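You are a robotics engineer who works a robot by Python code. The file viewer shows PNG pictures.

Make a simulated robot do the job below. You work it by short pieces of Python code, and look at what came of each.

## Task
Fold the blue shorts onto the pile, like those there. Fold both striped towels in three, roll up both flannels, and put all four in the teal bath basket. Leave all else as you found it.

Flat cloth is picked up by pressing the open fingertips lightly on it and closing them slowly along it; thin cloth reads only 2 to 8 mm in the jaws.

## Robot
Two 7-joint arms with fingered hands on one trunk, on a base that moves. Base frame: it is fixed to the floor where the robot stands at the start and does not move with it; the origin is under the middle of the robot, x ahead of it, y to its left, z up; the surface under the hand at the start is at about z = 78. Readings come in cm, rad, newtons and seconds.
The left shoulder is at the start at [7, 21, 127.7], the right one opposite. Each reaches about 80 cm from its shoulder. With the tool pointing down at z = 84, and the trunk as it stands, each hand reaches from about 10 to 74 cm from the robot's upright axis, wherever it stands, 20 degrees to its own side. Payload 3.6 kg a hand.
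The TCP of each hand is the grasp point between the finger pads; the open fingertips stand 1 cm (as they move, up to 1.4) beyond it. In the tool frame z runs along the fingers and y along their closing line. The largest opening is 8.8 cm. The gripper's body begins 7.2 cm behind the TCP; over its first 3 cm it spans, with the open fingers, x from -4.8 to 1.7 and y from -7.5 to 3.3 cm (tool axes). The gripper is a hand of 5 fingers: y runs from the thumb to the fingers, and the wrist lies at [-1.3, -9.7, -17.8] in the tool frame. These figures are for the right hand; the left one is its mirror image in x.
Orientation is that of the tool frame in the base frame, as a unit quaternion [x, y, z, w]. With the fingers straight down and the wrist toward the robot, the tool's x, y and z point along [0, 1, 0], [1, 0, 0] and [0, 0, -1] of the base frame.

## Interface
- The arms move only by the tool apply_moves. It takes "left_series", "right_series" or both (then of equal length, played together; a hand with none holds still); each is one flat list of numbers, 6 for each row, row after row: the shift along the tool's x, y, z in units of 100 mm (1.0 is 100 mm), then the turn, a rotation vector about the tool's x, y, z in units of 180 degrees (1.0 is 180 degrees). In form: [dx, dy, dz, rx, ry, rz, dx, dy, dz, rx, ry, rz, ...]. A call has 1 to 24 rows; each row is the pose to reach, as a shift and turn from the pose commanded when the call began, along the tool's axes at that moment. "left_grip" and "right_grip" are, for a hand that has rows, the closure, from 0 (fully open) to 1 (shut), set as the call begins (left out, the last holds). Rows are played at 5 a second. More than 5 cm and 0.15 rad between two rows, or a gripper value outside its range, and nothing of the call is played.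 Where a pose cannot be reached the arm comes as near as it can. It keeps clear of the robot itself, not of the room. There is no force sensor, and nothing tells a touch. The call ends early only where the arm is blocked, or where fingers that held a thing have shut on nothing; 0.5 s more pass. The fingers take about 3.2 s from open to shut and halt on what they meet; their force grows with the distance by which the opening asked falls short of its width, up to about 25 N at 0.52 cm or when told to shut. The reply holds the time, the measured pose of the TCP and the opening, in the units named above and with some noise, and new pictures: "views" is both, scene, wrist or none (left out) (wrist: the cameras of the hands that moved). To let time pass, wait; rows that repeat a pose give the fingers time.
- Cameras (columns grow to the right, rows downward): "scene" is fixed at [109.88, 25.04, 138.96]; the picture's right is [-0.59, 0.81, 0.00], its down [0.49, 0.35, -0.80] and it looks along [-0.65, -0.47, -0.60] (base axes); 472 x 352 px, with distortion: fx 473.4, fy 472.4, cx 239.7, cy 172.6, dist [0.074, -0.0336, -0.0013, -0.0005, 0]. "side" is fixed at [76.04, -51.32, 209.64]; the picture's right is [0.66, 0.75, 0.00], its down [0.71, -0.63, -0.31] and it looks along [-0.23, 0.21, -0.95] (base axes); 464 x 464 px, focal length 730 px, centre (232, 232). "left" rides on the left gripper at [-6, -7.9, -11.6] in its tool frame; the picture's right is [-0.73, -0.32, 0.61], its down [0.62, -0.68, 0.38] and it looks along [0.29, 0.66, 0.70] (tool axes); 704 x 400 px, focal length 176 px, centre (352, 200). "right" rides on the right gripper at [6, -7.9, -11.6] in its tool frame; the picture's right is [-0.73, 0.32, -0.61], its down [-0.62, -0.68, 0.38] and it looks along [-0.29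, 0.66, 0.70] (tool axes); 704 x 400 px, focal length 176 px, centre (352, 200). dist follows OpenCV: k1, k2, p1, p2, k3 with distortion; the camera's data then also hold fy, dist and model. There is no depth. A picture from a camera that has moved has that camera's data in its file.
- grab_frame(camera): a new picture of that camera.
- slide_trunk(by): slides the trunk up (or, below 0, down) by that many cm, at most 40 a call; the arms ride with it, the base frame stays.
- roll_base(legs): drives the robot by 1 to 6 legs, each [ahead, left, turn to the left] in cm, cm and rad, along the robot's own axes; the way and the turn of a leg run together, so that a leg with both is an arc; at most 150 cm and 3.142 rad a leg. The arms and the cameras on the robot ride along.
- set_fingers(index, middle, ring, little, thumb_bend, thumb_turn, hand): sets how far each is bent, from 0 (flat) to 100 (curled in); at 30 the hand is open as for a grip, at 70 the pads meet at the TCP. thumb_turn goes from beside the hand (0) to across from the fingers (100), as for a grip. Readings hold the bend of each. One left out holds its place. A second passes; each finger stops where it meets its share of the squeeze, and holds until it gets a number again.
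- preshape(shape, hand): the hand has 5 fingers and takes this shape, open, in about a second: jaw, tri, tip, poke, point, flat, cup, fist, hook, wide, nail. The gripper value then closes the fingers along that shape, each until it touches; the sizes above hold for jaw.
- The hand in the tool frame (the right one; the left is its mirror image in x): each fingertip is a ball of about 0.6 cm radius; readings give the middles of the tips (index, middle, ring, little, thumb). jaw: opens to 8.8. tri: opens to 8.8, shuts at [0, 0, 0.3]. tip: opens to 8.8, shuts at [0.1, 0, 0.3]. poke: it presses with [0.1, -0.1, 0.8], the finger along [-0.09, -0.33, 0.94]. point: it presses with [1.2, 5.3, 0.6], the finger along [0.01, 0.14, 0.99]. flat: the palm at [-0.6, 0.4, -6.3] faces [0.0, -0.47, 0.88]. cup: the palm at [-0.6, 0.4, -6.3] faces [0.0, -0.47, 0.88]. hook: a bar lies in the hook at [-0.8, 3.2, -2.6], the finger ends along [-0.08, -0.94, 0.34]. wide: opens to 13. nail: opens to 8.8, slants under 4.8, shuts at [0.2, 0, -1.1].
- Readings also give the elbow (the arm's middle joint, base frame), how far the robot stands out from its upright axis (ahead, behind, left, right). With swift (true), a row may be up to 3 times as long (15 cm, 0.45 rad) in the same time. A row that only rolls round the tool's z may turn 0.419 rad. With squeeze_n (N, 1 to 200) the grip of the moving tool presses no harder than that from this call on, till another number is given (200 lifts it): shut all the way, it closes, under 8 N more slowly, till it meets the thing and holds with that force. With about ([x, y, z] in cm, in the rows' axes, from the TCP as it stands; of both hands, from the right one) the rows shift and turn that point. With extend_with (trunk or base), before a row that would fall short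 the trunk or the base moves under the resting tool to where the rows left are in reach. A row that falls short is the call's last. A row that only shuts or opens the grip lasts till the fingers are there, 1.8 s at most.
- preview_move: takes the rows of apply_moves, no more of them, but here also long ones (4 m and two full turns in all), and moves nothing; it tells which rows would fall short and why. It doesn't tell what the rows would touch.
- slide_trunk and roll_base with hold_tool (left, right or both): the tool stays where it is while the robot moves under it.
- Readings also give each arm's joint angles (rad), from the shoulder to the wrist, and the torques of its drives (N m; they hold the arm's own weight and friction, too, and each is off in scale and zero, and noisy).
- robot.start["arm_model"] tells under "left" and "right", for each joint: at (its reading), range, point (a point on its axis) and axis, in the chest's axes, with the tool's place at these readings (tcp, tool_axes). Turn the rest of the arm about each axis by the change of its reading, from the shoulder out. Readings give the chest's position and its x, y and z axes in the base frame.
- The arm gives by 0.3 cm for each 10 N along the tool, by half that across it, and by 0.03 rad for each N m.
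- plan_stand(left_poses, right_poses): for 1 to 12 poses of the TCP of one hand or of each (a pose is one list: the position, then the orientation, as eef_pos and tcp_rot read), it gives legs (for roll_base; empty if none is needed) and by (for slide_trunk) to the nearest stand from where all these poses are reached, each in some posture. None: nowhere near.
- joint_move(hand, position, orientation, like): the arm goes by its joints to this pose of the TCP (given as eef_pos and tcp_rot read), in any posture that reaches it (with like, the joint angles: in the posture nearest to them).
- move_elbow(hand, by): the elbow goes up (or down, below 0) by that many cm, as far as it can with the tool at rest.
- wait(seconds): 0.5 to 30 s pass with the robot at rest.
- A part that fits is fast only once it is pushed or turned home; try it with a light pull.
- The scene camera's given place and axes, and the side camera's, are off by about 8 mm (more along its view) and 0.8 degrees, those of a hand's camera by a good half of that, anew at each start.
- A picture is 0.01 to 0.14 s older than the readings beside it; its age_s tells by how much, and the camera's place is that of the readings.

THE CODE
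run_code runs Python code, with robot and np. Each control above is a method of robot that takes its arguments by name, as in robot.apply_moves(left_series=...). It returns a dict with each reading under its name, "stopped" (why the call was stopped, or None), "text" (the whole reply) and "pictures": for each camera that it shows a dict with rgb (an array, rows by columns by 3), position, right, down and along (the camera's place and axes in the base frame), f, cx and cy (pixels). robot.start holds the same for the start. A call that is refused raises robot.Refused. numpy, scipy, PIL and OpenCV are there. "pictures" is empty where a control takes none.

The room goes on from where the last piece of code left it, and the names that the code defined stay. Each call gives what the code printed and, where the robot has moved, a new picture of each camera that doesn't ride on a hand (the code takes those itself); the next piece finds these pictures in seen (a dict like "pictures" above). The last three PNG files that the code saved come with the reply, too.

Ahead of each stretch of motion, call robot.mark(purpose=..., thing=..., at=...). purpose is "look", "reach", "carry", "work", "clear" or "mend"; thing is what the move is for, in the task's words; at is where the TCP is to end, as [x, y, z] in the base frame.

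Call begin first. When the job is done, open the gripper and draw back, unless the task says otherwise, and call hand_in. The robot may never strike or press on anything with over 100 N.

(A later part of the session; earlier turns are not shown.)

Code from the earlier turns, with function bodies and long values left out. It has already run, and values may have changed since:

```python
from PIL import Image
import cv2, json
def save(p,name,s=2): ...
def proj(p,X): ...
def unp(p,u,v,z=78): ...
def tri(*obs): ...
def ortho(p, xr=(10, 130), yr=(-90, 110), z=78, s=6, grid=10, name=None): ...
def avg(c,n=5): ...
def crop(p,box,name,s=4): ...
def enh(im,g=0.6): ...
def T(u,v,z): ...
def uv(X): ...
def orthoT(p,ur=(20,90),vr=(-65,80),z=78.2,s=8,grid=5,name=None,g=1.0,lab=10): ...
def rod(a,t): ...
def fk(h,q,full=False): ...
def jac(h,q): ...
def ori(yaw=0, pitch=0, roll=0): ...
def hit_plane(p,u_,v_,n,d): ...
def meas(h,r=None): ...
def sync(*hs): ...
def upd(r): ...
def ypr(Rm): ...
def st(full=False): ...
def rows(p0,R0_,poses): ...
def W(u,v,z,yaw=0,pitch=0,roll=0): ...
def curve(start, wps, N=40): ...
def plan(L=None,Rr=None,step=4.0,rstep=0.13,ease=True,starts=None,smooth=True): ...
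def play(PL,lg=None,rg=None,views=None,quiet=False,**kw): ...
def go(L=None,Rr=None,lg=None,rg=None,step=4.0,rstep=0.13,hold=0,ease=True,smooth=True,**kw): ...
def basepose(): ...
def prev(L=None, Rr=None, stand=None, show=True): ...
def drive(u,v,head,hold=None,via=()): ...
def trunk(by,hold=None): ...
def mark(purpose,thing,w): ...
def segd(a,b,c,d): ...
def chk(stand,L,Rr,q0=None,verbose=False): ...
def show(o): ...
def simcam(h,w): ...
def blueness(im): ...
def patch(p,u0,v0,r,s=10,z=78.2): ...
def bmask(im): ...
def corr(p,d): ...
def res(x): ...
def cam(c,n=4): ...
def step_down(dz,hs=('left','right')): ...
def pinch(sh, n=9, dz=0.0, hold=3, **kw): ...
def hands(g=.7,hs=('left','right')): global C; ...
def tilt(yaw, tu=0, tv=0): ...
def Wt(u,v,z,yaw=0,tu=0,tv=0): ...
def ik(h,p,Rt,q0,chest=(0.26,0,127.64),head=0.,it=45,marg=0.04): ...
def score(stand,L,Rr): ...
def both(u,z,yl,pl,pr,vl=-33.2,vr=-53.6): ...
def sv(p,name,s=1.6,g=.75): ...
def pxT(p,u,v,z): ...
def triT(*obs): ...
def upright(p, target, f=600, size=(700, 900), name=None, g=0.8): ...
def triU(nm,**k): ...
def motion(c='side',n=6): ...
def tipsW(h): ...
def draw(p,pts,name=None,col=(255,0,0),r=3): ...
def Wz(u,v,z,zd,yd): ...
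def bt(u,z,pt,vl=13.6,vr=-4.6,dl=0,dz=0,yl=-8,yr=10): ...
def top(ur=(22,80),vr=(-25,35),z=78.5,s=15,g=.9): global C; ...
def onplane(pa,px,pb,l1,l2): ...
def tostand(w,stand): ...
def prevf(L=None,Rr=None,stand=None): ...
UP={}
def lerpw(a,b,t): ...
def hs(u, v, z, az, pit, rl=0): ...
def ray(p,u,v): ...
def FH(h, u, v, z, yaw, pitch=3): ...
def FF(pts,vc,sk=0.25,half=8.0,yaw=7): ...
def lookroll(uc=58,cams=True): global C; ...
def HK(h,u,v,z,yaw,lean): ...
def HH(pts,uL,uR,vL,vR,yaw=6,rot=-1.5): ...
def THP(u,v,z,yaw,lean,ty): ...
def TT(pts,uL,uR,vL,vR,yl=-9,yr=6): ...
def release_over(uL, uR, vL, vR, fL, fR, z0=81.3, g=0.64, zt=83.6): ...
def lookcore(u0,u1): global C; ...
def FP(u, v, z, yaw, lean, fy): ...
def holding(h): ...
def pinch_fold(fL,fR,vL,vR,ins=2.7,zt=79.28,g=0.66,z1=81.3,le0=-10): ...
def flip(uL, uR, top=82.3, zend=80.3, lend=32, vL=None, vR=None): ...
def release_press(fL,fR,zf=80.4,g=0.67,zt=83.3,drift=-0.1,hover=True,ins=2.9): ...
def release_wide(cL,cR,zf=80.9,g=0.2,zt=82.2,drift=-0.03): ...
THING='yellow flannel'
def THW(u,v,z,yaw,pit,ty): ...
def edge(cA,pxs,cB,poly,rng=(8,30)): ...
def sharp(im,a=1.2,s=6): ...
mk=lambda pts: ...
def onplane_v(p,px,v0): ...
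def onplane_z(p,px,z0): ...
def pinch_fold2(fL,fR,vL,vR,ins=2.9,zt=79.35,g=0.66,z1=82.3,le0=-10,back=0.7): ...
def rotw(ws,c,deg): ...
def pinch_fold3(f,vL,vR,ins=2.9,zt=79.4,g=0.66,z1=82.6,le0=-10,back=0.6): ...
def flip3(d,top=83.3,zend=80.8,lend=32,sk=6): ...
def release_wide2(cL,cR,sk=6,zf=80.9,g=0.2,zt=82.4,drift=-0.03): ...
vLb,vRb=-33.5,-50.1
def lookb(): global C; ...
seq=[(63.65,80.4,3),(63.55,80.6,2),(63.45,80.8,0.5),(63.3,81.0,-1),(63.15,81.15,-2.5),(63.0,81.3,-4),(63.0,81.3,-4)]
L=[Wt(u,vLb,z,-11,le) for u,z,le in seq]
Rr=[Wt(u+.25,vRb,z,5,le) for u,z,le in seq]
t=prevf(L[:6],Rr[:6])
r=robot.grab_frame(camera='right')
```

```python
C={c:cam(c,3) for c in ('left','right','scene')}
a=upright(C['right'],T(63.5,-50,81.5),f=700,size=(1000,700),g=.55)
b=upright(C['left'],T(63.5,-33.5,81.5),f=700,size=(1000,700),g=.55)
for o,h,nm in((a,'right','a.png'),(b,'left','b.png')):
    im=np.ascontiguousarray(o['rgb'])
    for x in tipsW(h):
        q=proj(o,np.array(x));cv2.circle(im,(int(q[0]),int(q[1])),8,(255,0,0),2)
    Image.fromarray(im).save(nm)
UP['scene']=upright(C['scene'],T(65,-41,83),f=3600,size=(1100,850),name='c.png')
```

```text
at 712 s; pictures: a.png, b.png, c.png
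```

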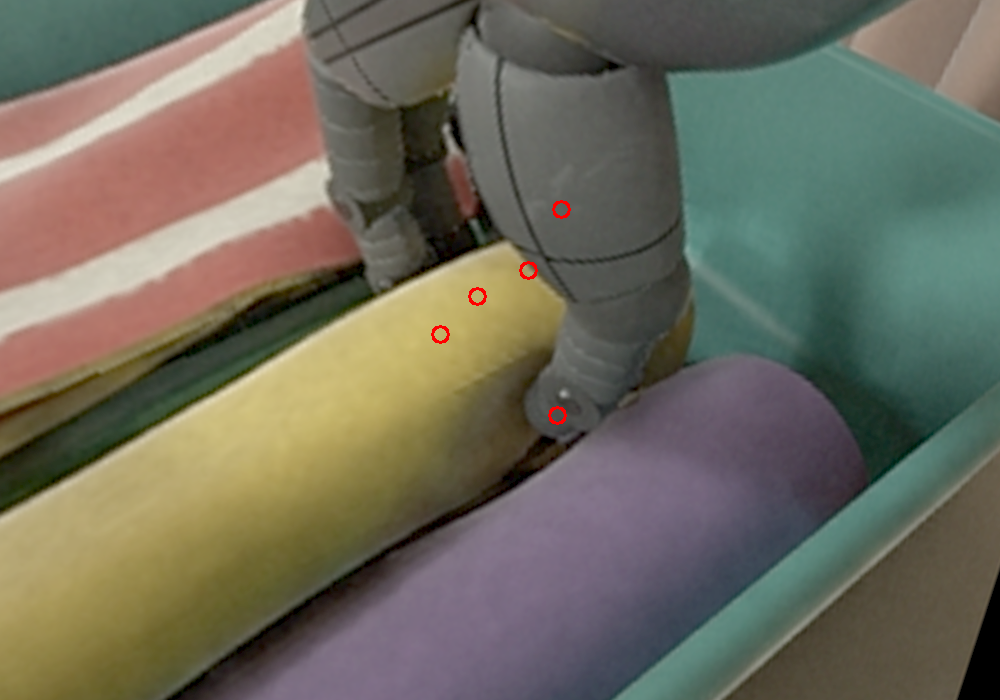

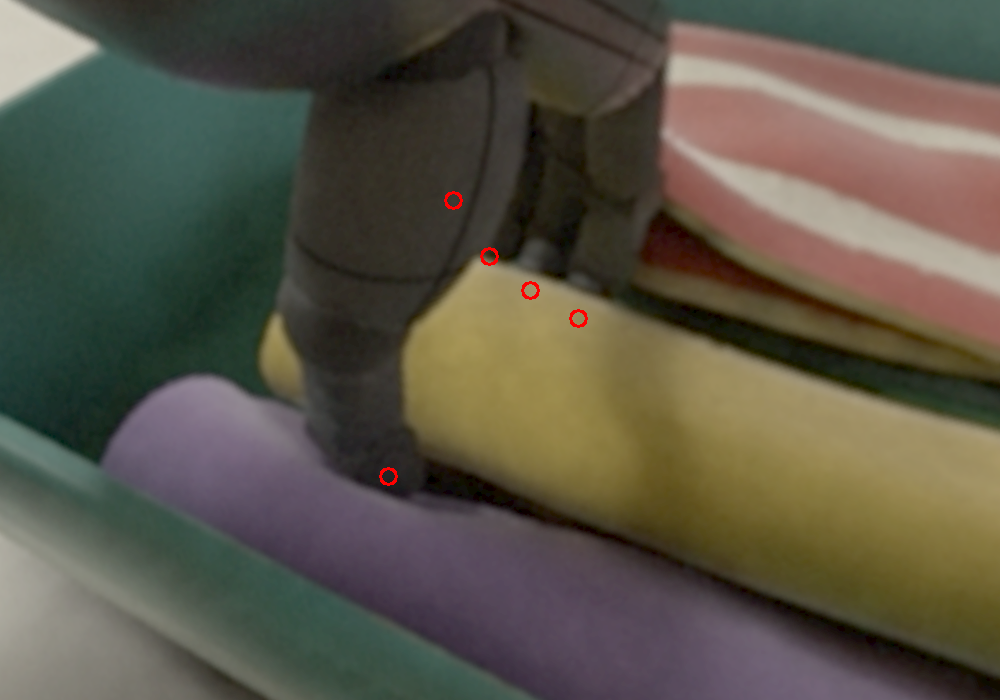

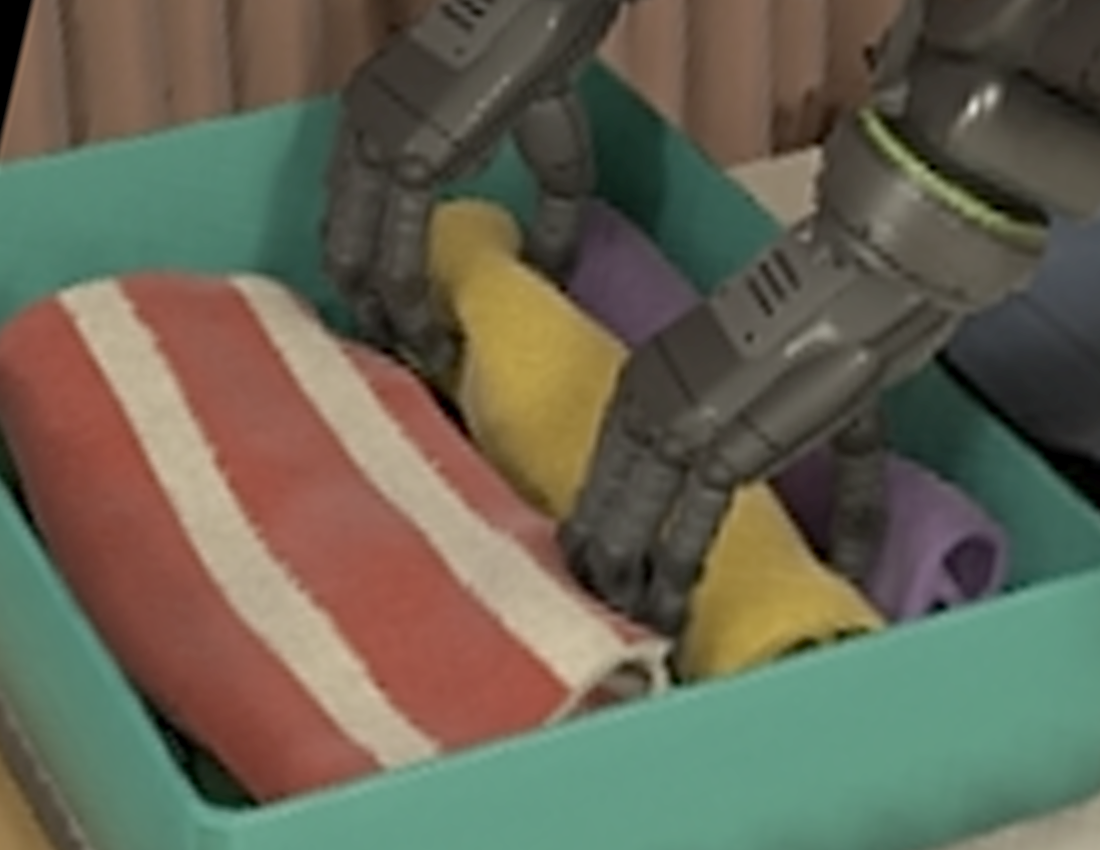

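```python
seqL=[(62.85,81.4,-2.5),(62.7,81.55,-1),(62.55,81.7,0.5),(62.45,81.8,2),(62.4,81.9,3)]
seqR=[(63.1,81.35,-3),(62.95,81.4,-2),(62.8,81.5,-1),(62.7,81.6,0),(62.65,81.7,1)]
L=[Wt(u,vLb,z,-11,le) for u,z,le in seqL];Rr=[Wt(u,vRb,z,5,le) for u,z,le in seqR]
t=prevf(L,Rr);print(t)
if t=='ok':
    play({'left':L,'right':Rr},None,0.42,quiet=True);st(True);lookb()
    for h in('left','right'):print(h,[uv(x).round(1).tolist() for x in tipsW(h)])
```

```text
ok
left uvz [ 62.37 -33.48  81.98] ypr [-11.    2.9   0.7] err [-0.03  0.02  0.08] gap 4.95 elbow [ 53.  -2. 109.] q [ 1.19 -0.   -1.76  1.25  0.53 -1.32  1.71]
   bend [48.0, 48.0, 47.0, 48.0, 48.0, 100.0] tips [[-0.52, 2.97, 0.41], [0.94, 3.0, 0.32], [2.29, 3.09, -0.03], [3.6, 3.29, -1.06], [-0.07, -3.13, 0.29]] tau [13.84, -2.95, 5.2, 1.05, -0.49, -0.12, 0.1]
right uvz [ 62.7  -50.05  81.74] ypr [ 5.   1.1 -0.3] err [0.05 0.05 0.04] gap 5.03 elbow [ 28. -55. 116.] q [ 1.43  0.74 -2.06  1.33  1.28 -0.33  0.43]
   bend [47.0, 47.0, 46.0, 47.0, 48.0, 99.0] tips [[0.44, 3.15, 0.41], [-0.92, 3.1, 0.39], [-2.31, 3.2, 0.08], [-3.62, 3.36, -1.02], [-0.03, -3.21, 0.28]] tau [13.29, 1.74, 5.49, 0.34, -0.11, 0.39, -0.01]
t 713.0 base uv [13.3 -7. ] head -20.6 chest z 120.59 stopped None
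left [[65.2, -34.6, 81.7], [65.5, -33.1, 81.8], [65.8, -31.8, 82.2], [66.2, -30.6, 83.3], [59.3, -32.9, 81.5]]
right [[65.8, -49.3, 81.4], [65.9, -50.7, 81.4], [66.1, -52.1, 81.7], [66.3, -53.4, 82.8], [59.5, -50.4, 81.4]]
at 713 s; pictures: scene, side, c.png, a.png, b.png
```

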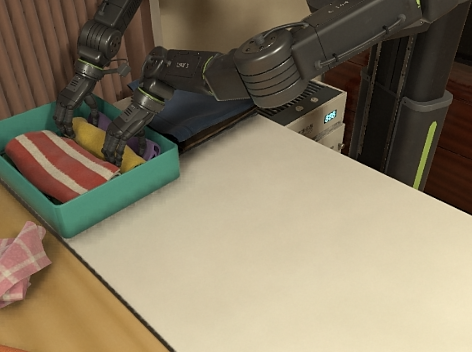

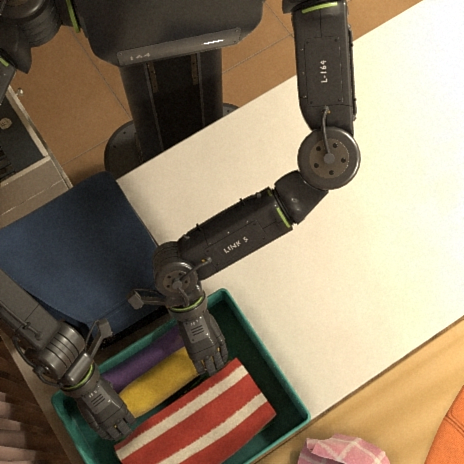

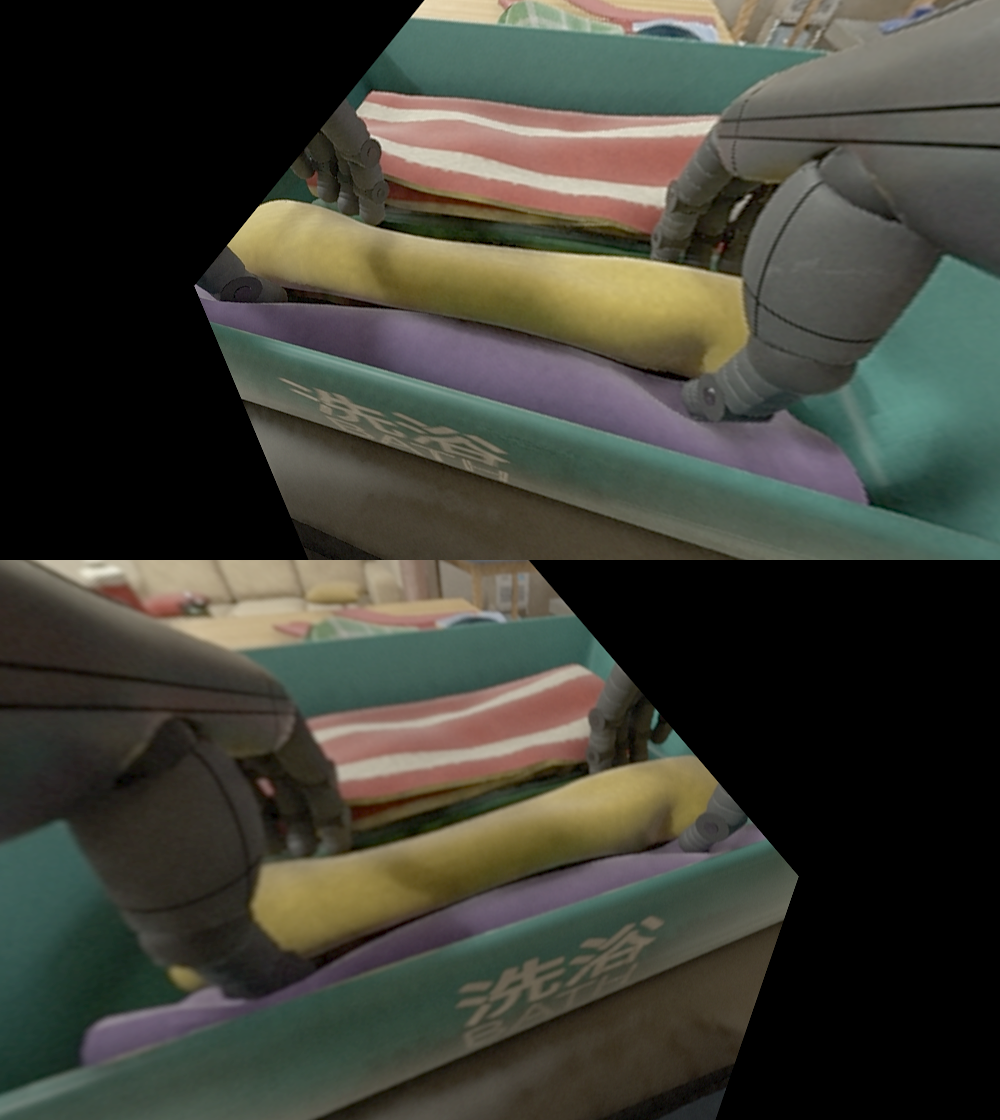

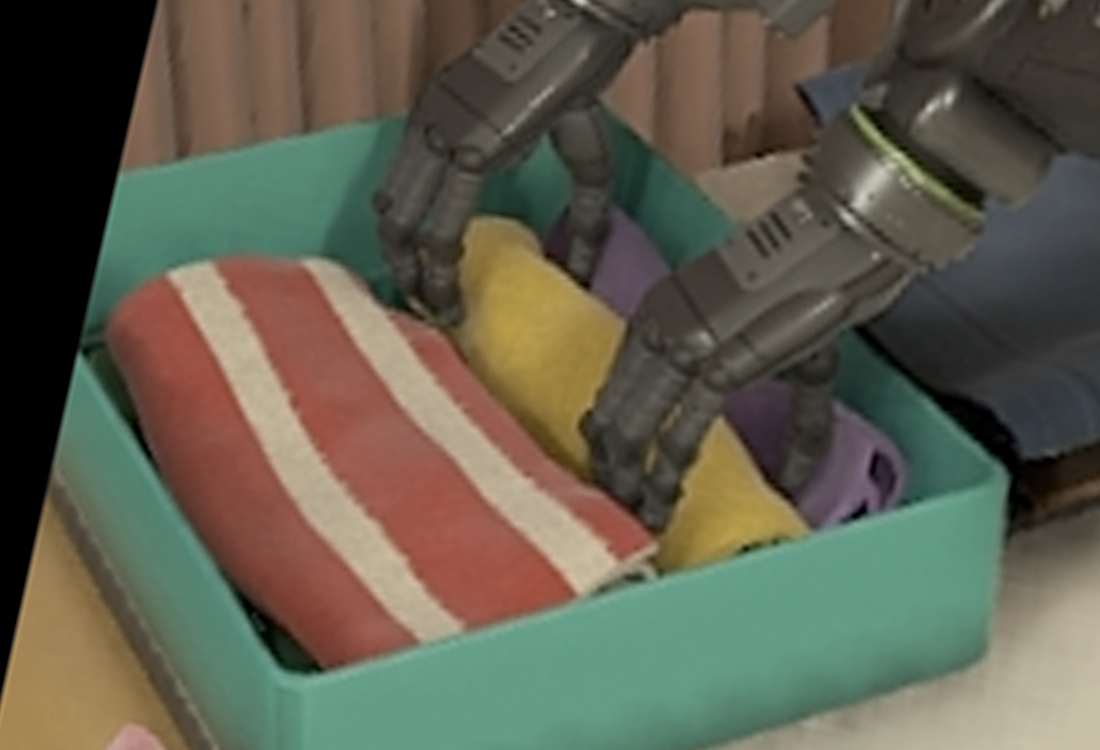

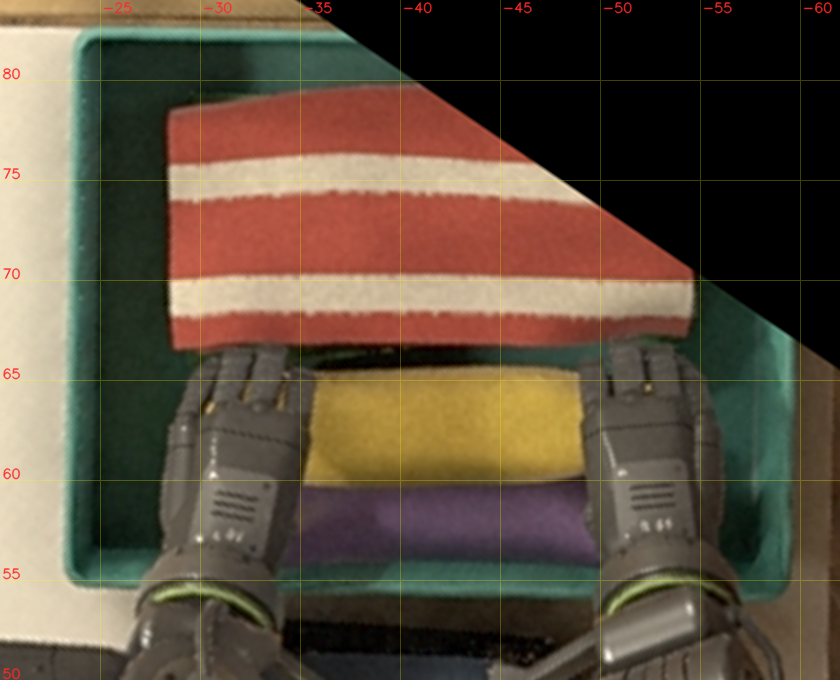

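```python
L=[Wt(62.3,vLb,84,-11,3),Wt(62.0,vLb,88.5,-11,2)];Rr=[Wt(62.5,vRb,84,5,2),Wt(62.2,vRb,88.5,5,2)]
t=prevf(L,Rr);print(t)
if t=='ok':
    go(L,Rr,step=1.1,quiet=True);st();lookb()
```

```text
ok
left uvz [ 61.99 -33.43  88.54] ypr [-11.    2.2   0.5] err [-0.01  0.07  0.04] gap 4.95 elbow [ 55.  -3. 116.] q [ 1.44  0.01 -1.88  1.4   0.78 -1.35  1.8 ]
right uvz [ 62.2  -50.05  88.6 ] ypr [ 5.1  1.7 -0.4] err [-0.    0.05  0.1 ] gap 5.05 elbow [ 26. -57. 120.] q [ 1.59  0.84 -2.06  1.5   1.3  -0.45  0.44]
t 715.3 base uv [13.3 -7. ] head -20.6 chest z 120.55 stopped None
at 715 s; pictures: scene, side, c.png, a.png, b.png
```

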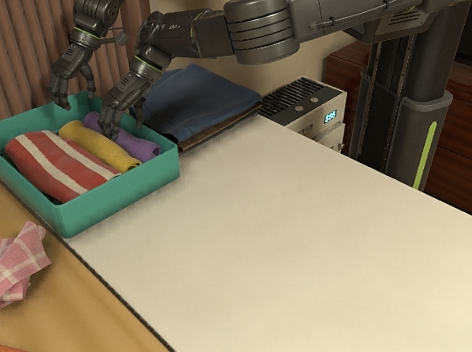

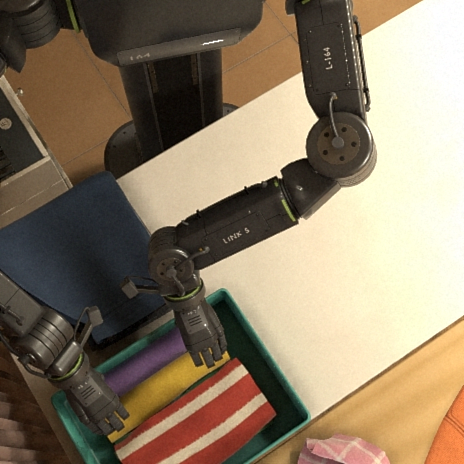

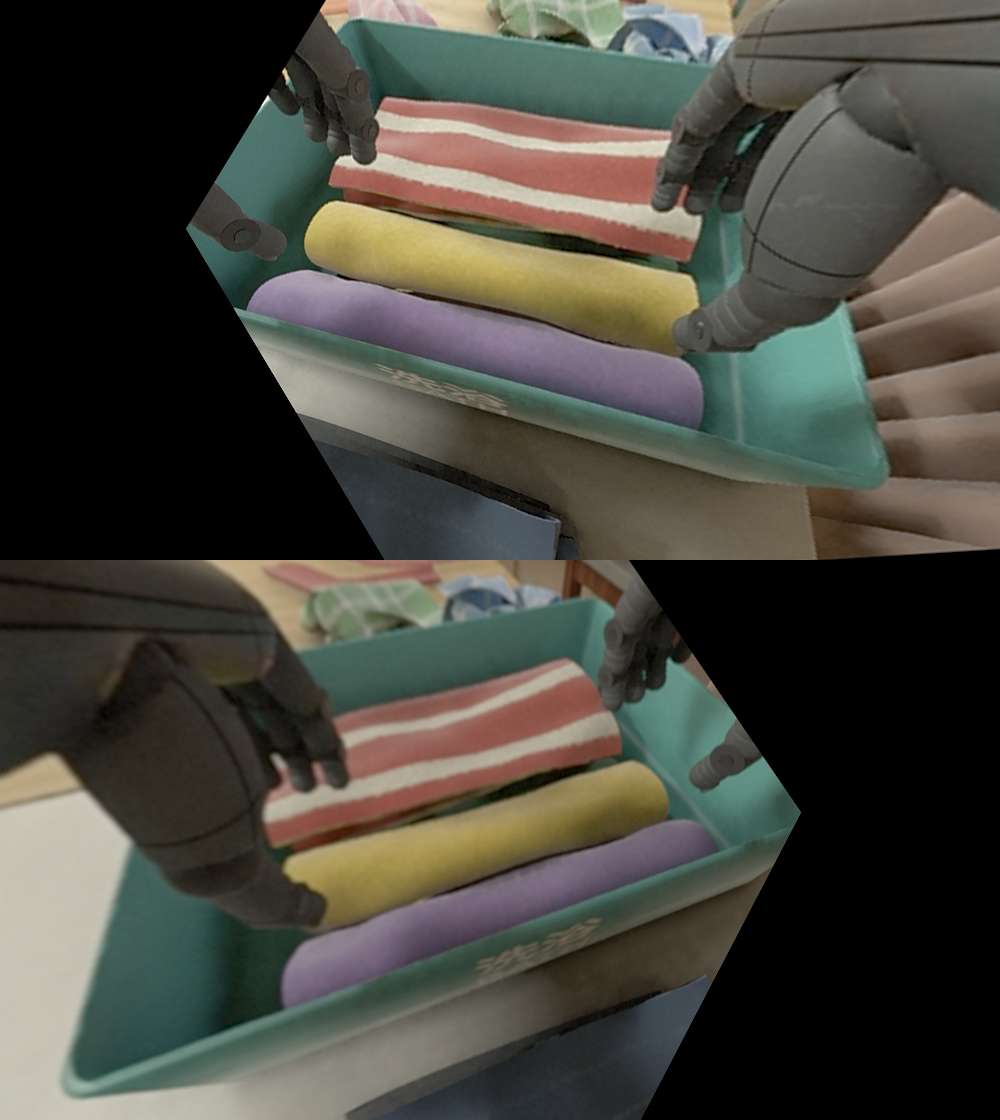

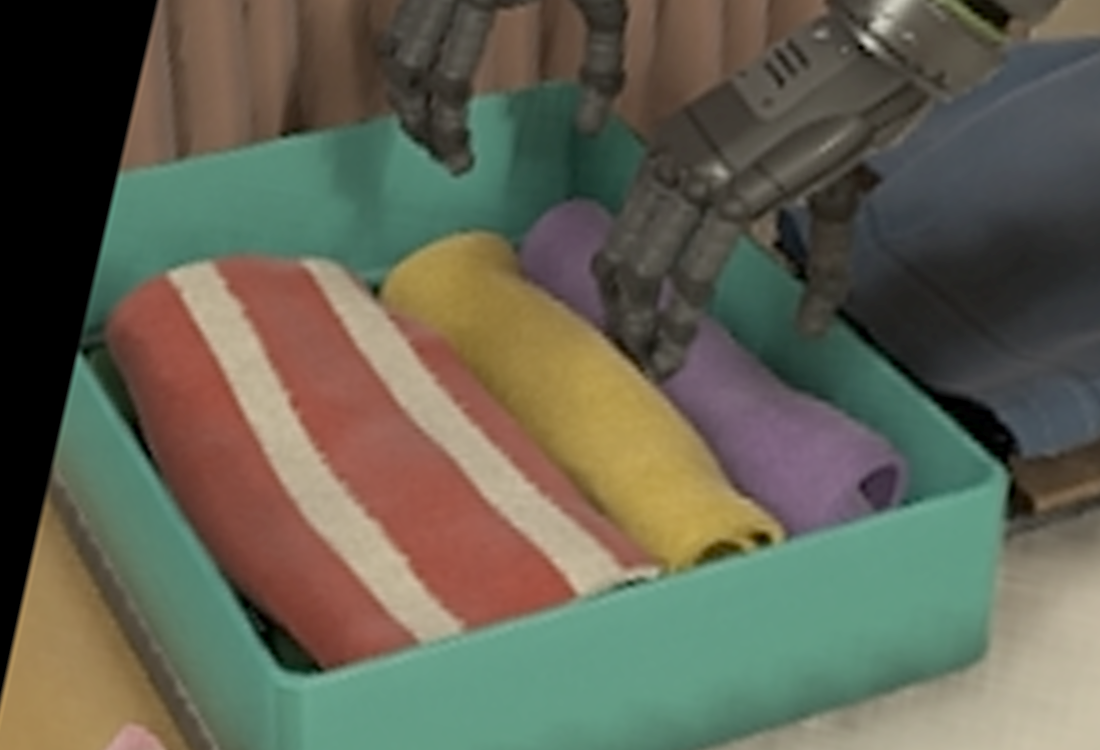

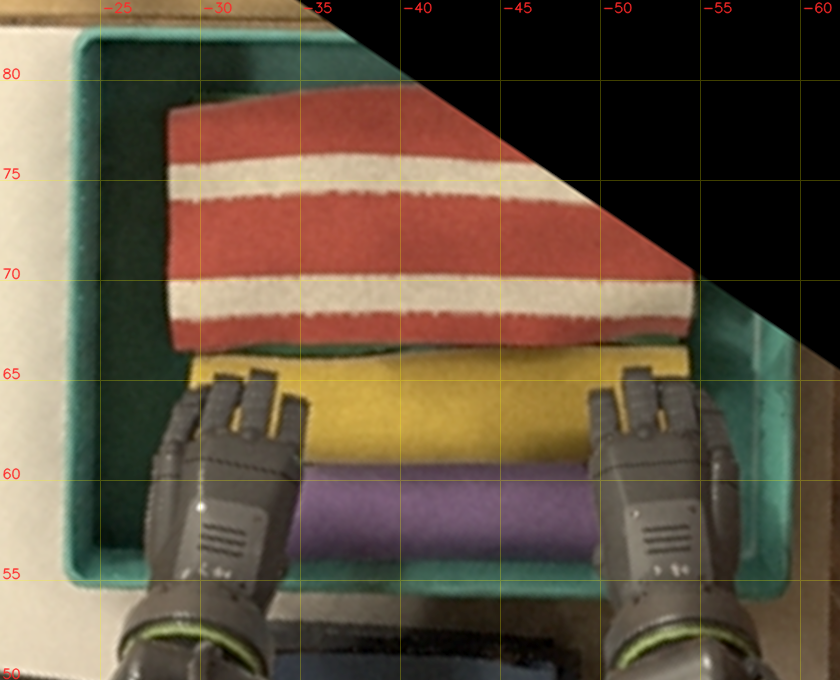

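```python
L=[Wt(60.5,-30,94,-14,3),Wt(54,-10,100,-22,5)];Rr=[Wt(60.5,-48,94,1,3),Wt(52,-34,100,-12,5)]
t=prevf(L,Rr);print(t)
if t=='ok':
    mark('clear','teal bath basket',L[-1])
    go(L,Rr,lg=0.0,rg=0.0,step=2.6,quiet=True);st()
    C={c:cam(c,4) for c in ('left','right','scene','side')}
    a=upright(C['right'],T(64,-38,81),f=700,size=(1000,600),g=.6);b=upright(C['left'],T(64,-33,81),f=900,size=(1000,600),g=.6)
    Image.fromarray(np.vstack([a['rgb'],b['rgb']])).save('c.png')
    UP['scene']=upright(C['scene'],T(58,-41,82),f=2000,size=(1200,750),name='a.png')
    orthoT(C['side'],(18,86),(-66,-18),z=82,s=14,name='b.png',g=.8)
```

```text
[8 rows] left hand would fall short: row 8 (row 8: joint 4 at its end (1 is at the shoulder); short by 1.6 cm and 0.0 rad; the last pose is in reach with the trunk moved by 5.0 cm; with extend_with the robot looks for a place from which the rows are in reach)
at 715 s; pictures: scene, side
```

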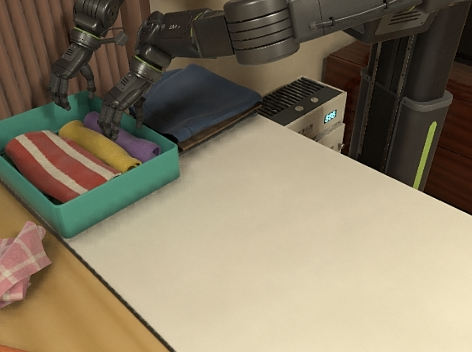

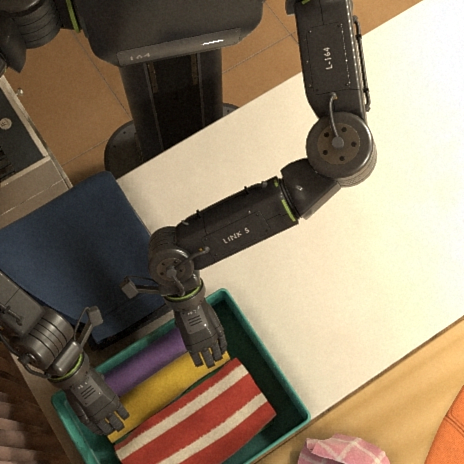

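```python
done=False
for (uL,vL_,zL,leL) in ((58,-8,99,3),(60,-6,99,0),(60,-10,98,0)):
    L=[Wt(61.5,-30,94,-14,2),Wt(uL,vL_,zL,-22,leL)];Rr=[Wt(60.5,-48,94,1,2),Wt(52,-32,100,-12,0)]
    t=prevf(L,Rr);print(t)
    if t=='ok':done=True;break
if done:
    mark('clear','teal bath basket',L[-1])
    go(L,Rr,lg=0.0,rg=0.0,step=2.6,quiet=True);st()
    C={c:cam(c,4) for c in ('left','right','scene','side')}
    a=upright(C['right'],T(64,-38,81),f=700,size=(1000,600),g=.6);b=upright(C['left'],T(64,-33,81),f=900,size=(1000,600),g=.6)
    Image.fromarray(np.vstack([a['rgb'],b['rgb']])).save('c.png')
    UP['scene']=upright(C['scene'],T(58,-41,82),f=2000,size=(1200,750),name='a.png')
    orthoT(C['side'],(18,86),(-66,-18),z=82,s=14,name='b.png',g=.8)
```

```text
ok
left uvz [57.92 -7.96 99.01] ypr [-21.8   2.9   0.9] err [-0.08  0.04  0.01] gap 8.26 elbow [ 54.  23. 129.] q [ 2.02  0.83 -2.23  2.48  0.76 -1.24  1.82]
right uvz [ 52.   -31.82  99.98] ypr [-11.8   0.1  -0.2] err [-0.    0.18 -0.02] gap 8.7 elbow [ 28. -55. 126.] q [ 1.82  0.77 -1.94  2.31  0.9  -1.23  1.56]
t 719.2 base uv [13.3 -7. ] head -20.6 chest z 120.56 stopped None
at 719 s; pictures: scene, side, c.png, a.png, b.png
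```

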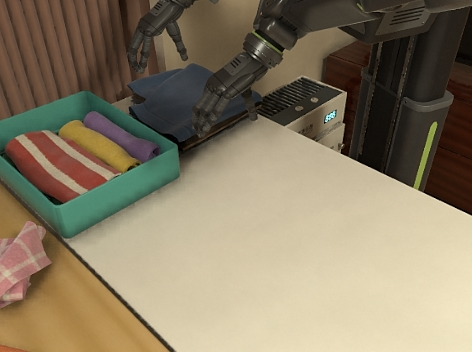

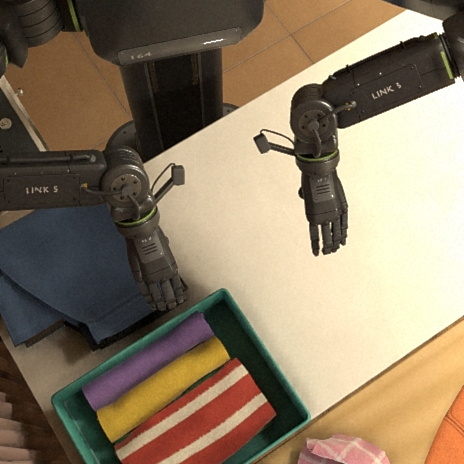

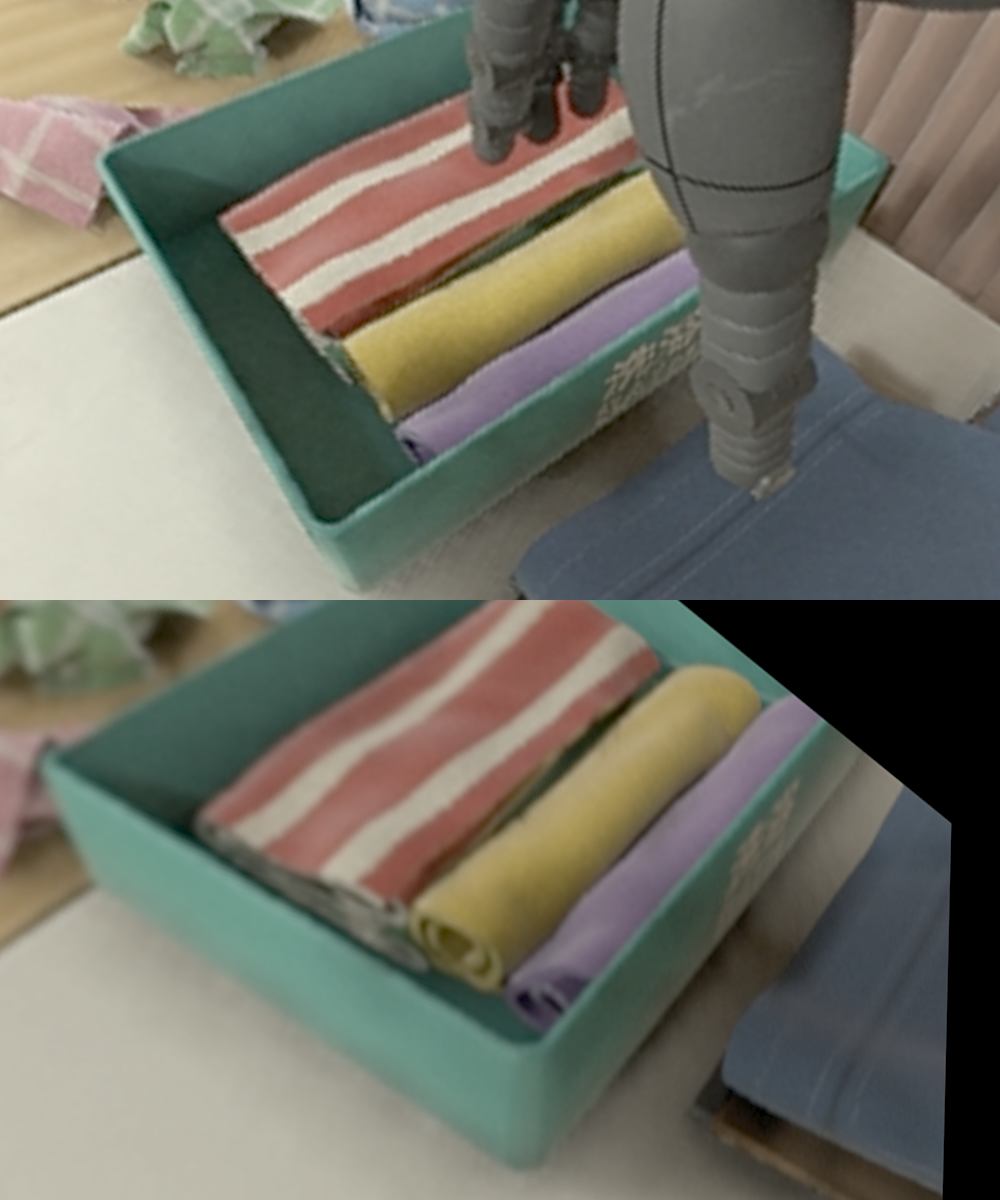

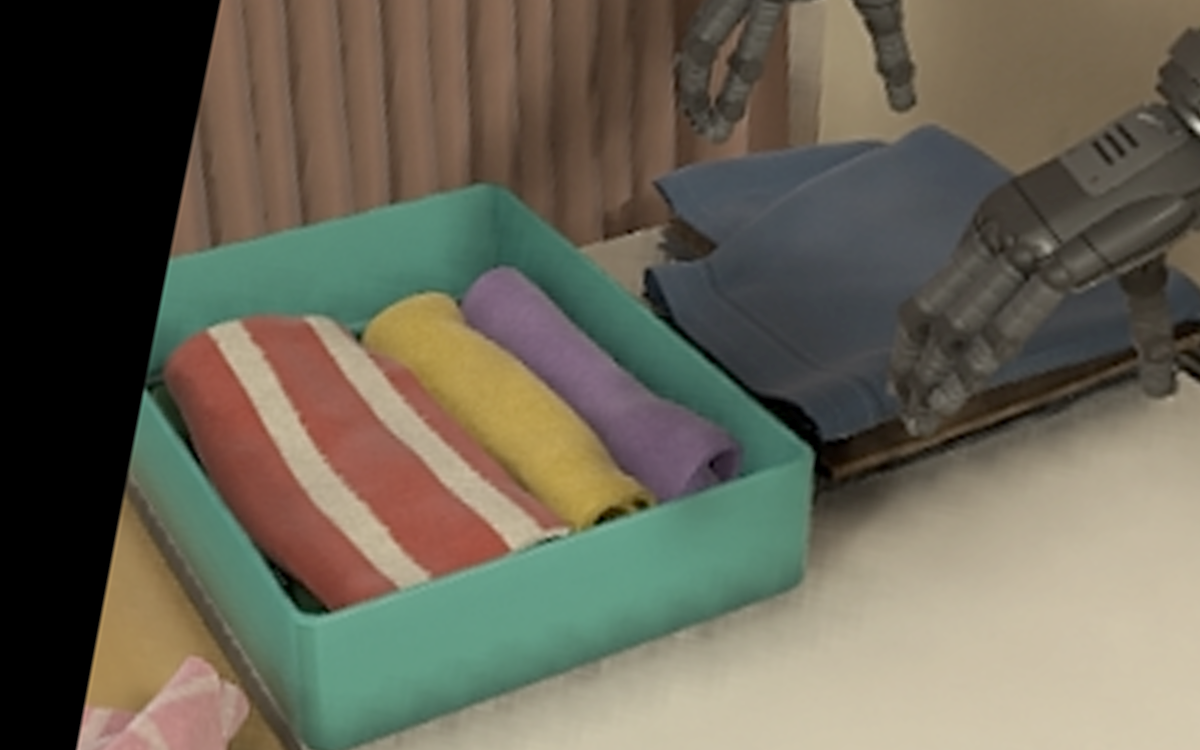

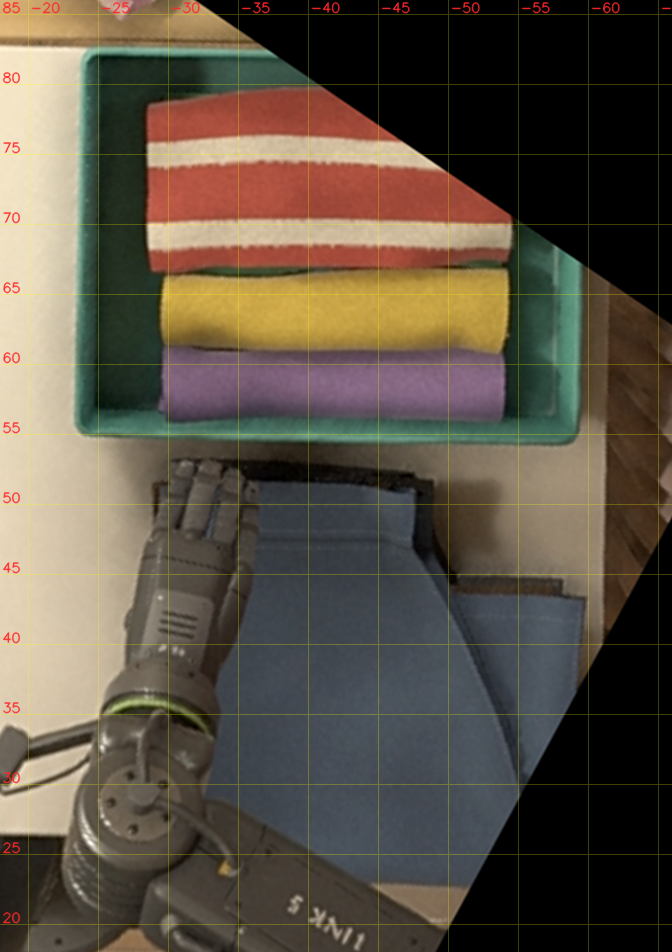

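```python
P0=robot.start['pictures'] if robot.start.get('pictures') else None
print(list(P0.keys()) if P0 else None)
now={c:cam(c,4) for c in ('scene','side','left')}
def big(a,k):return np.array(Image.fromarray(np.asarray(a).astype(np.uint8)).resize((int(a.shape[1]*k),int(a.shape[0]*k)),Image.LANCZOS))
Image.fromarray(np.hstack([big(P0['scene']['rgb'],1.6),big(now['scene']['rgb'],1.6)])).save('a.png')
Image.fromarray(np.hstack([big(P0['side']['rgb'],1.6),big(now['side']['rgb'],1.6)])).save('b.png')
o=upright(now['left'],T(63,-29.5,80.5),f=2000,size=(1000,600),g=.55,name='c.png')
```

```text
['scene', 'right', 'left', 'side']
at 719 s; pictures: a.png, b.png, c.png
```

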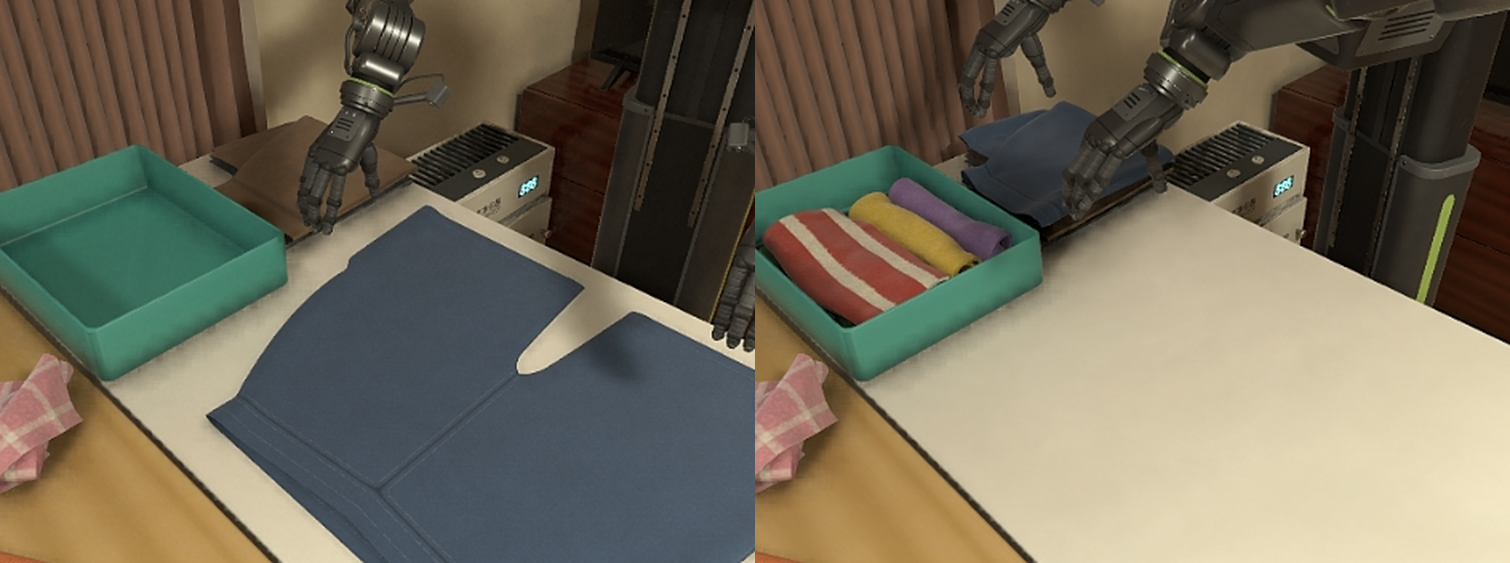

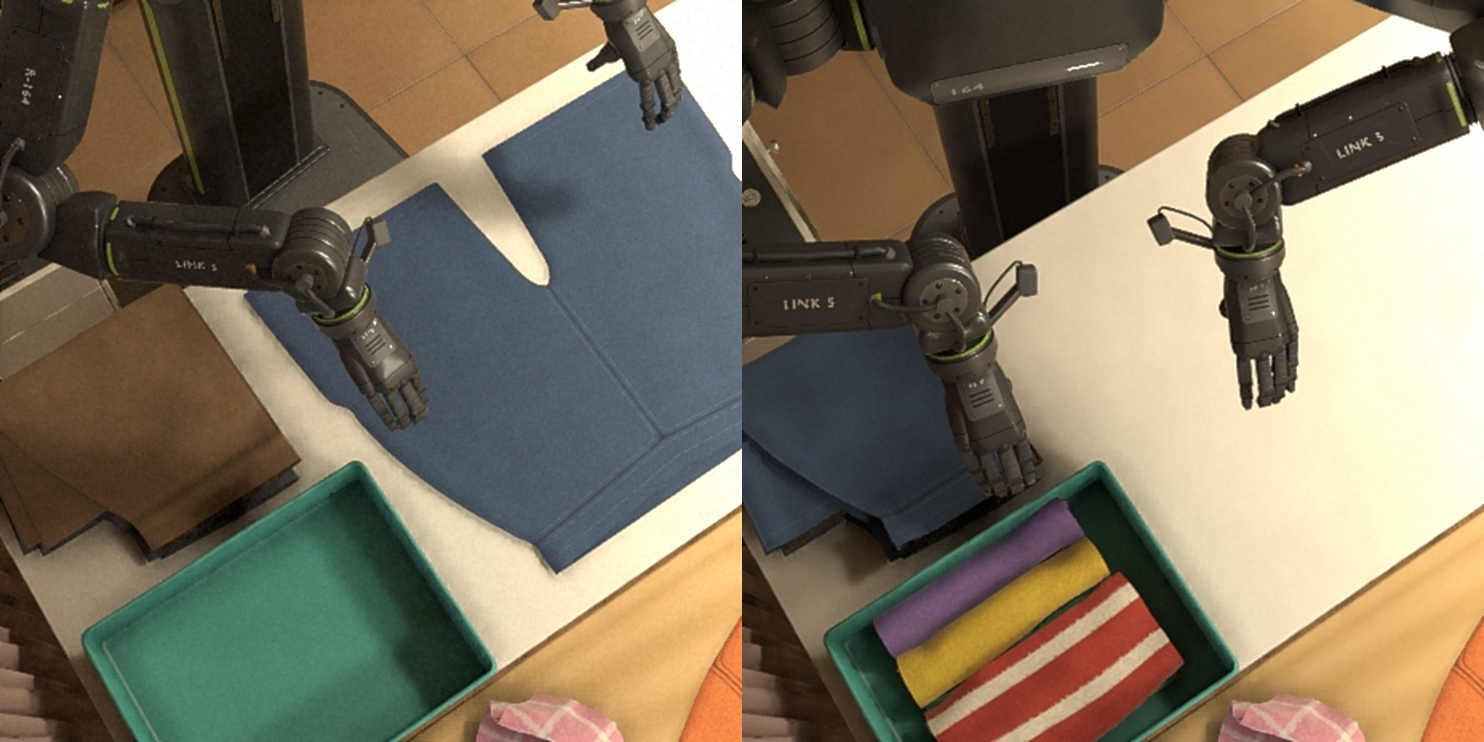

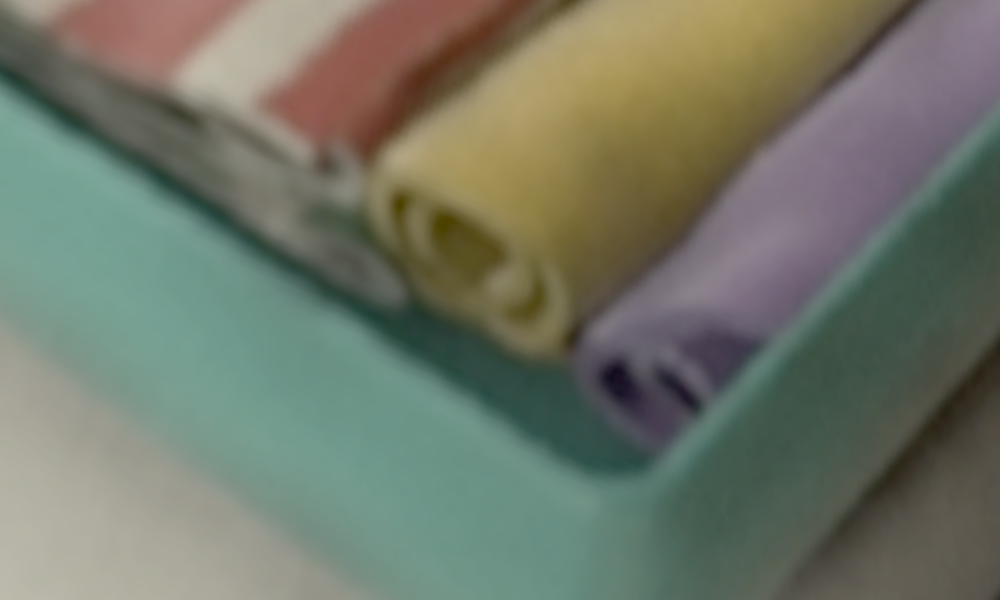

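Request:
hand_in()

```text
Handed in.
```

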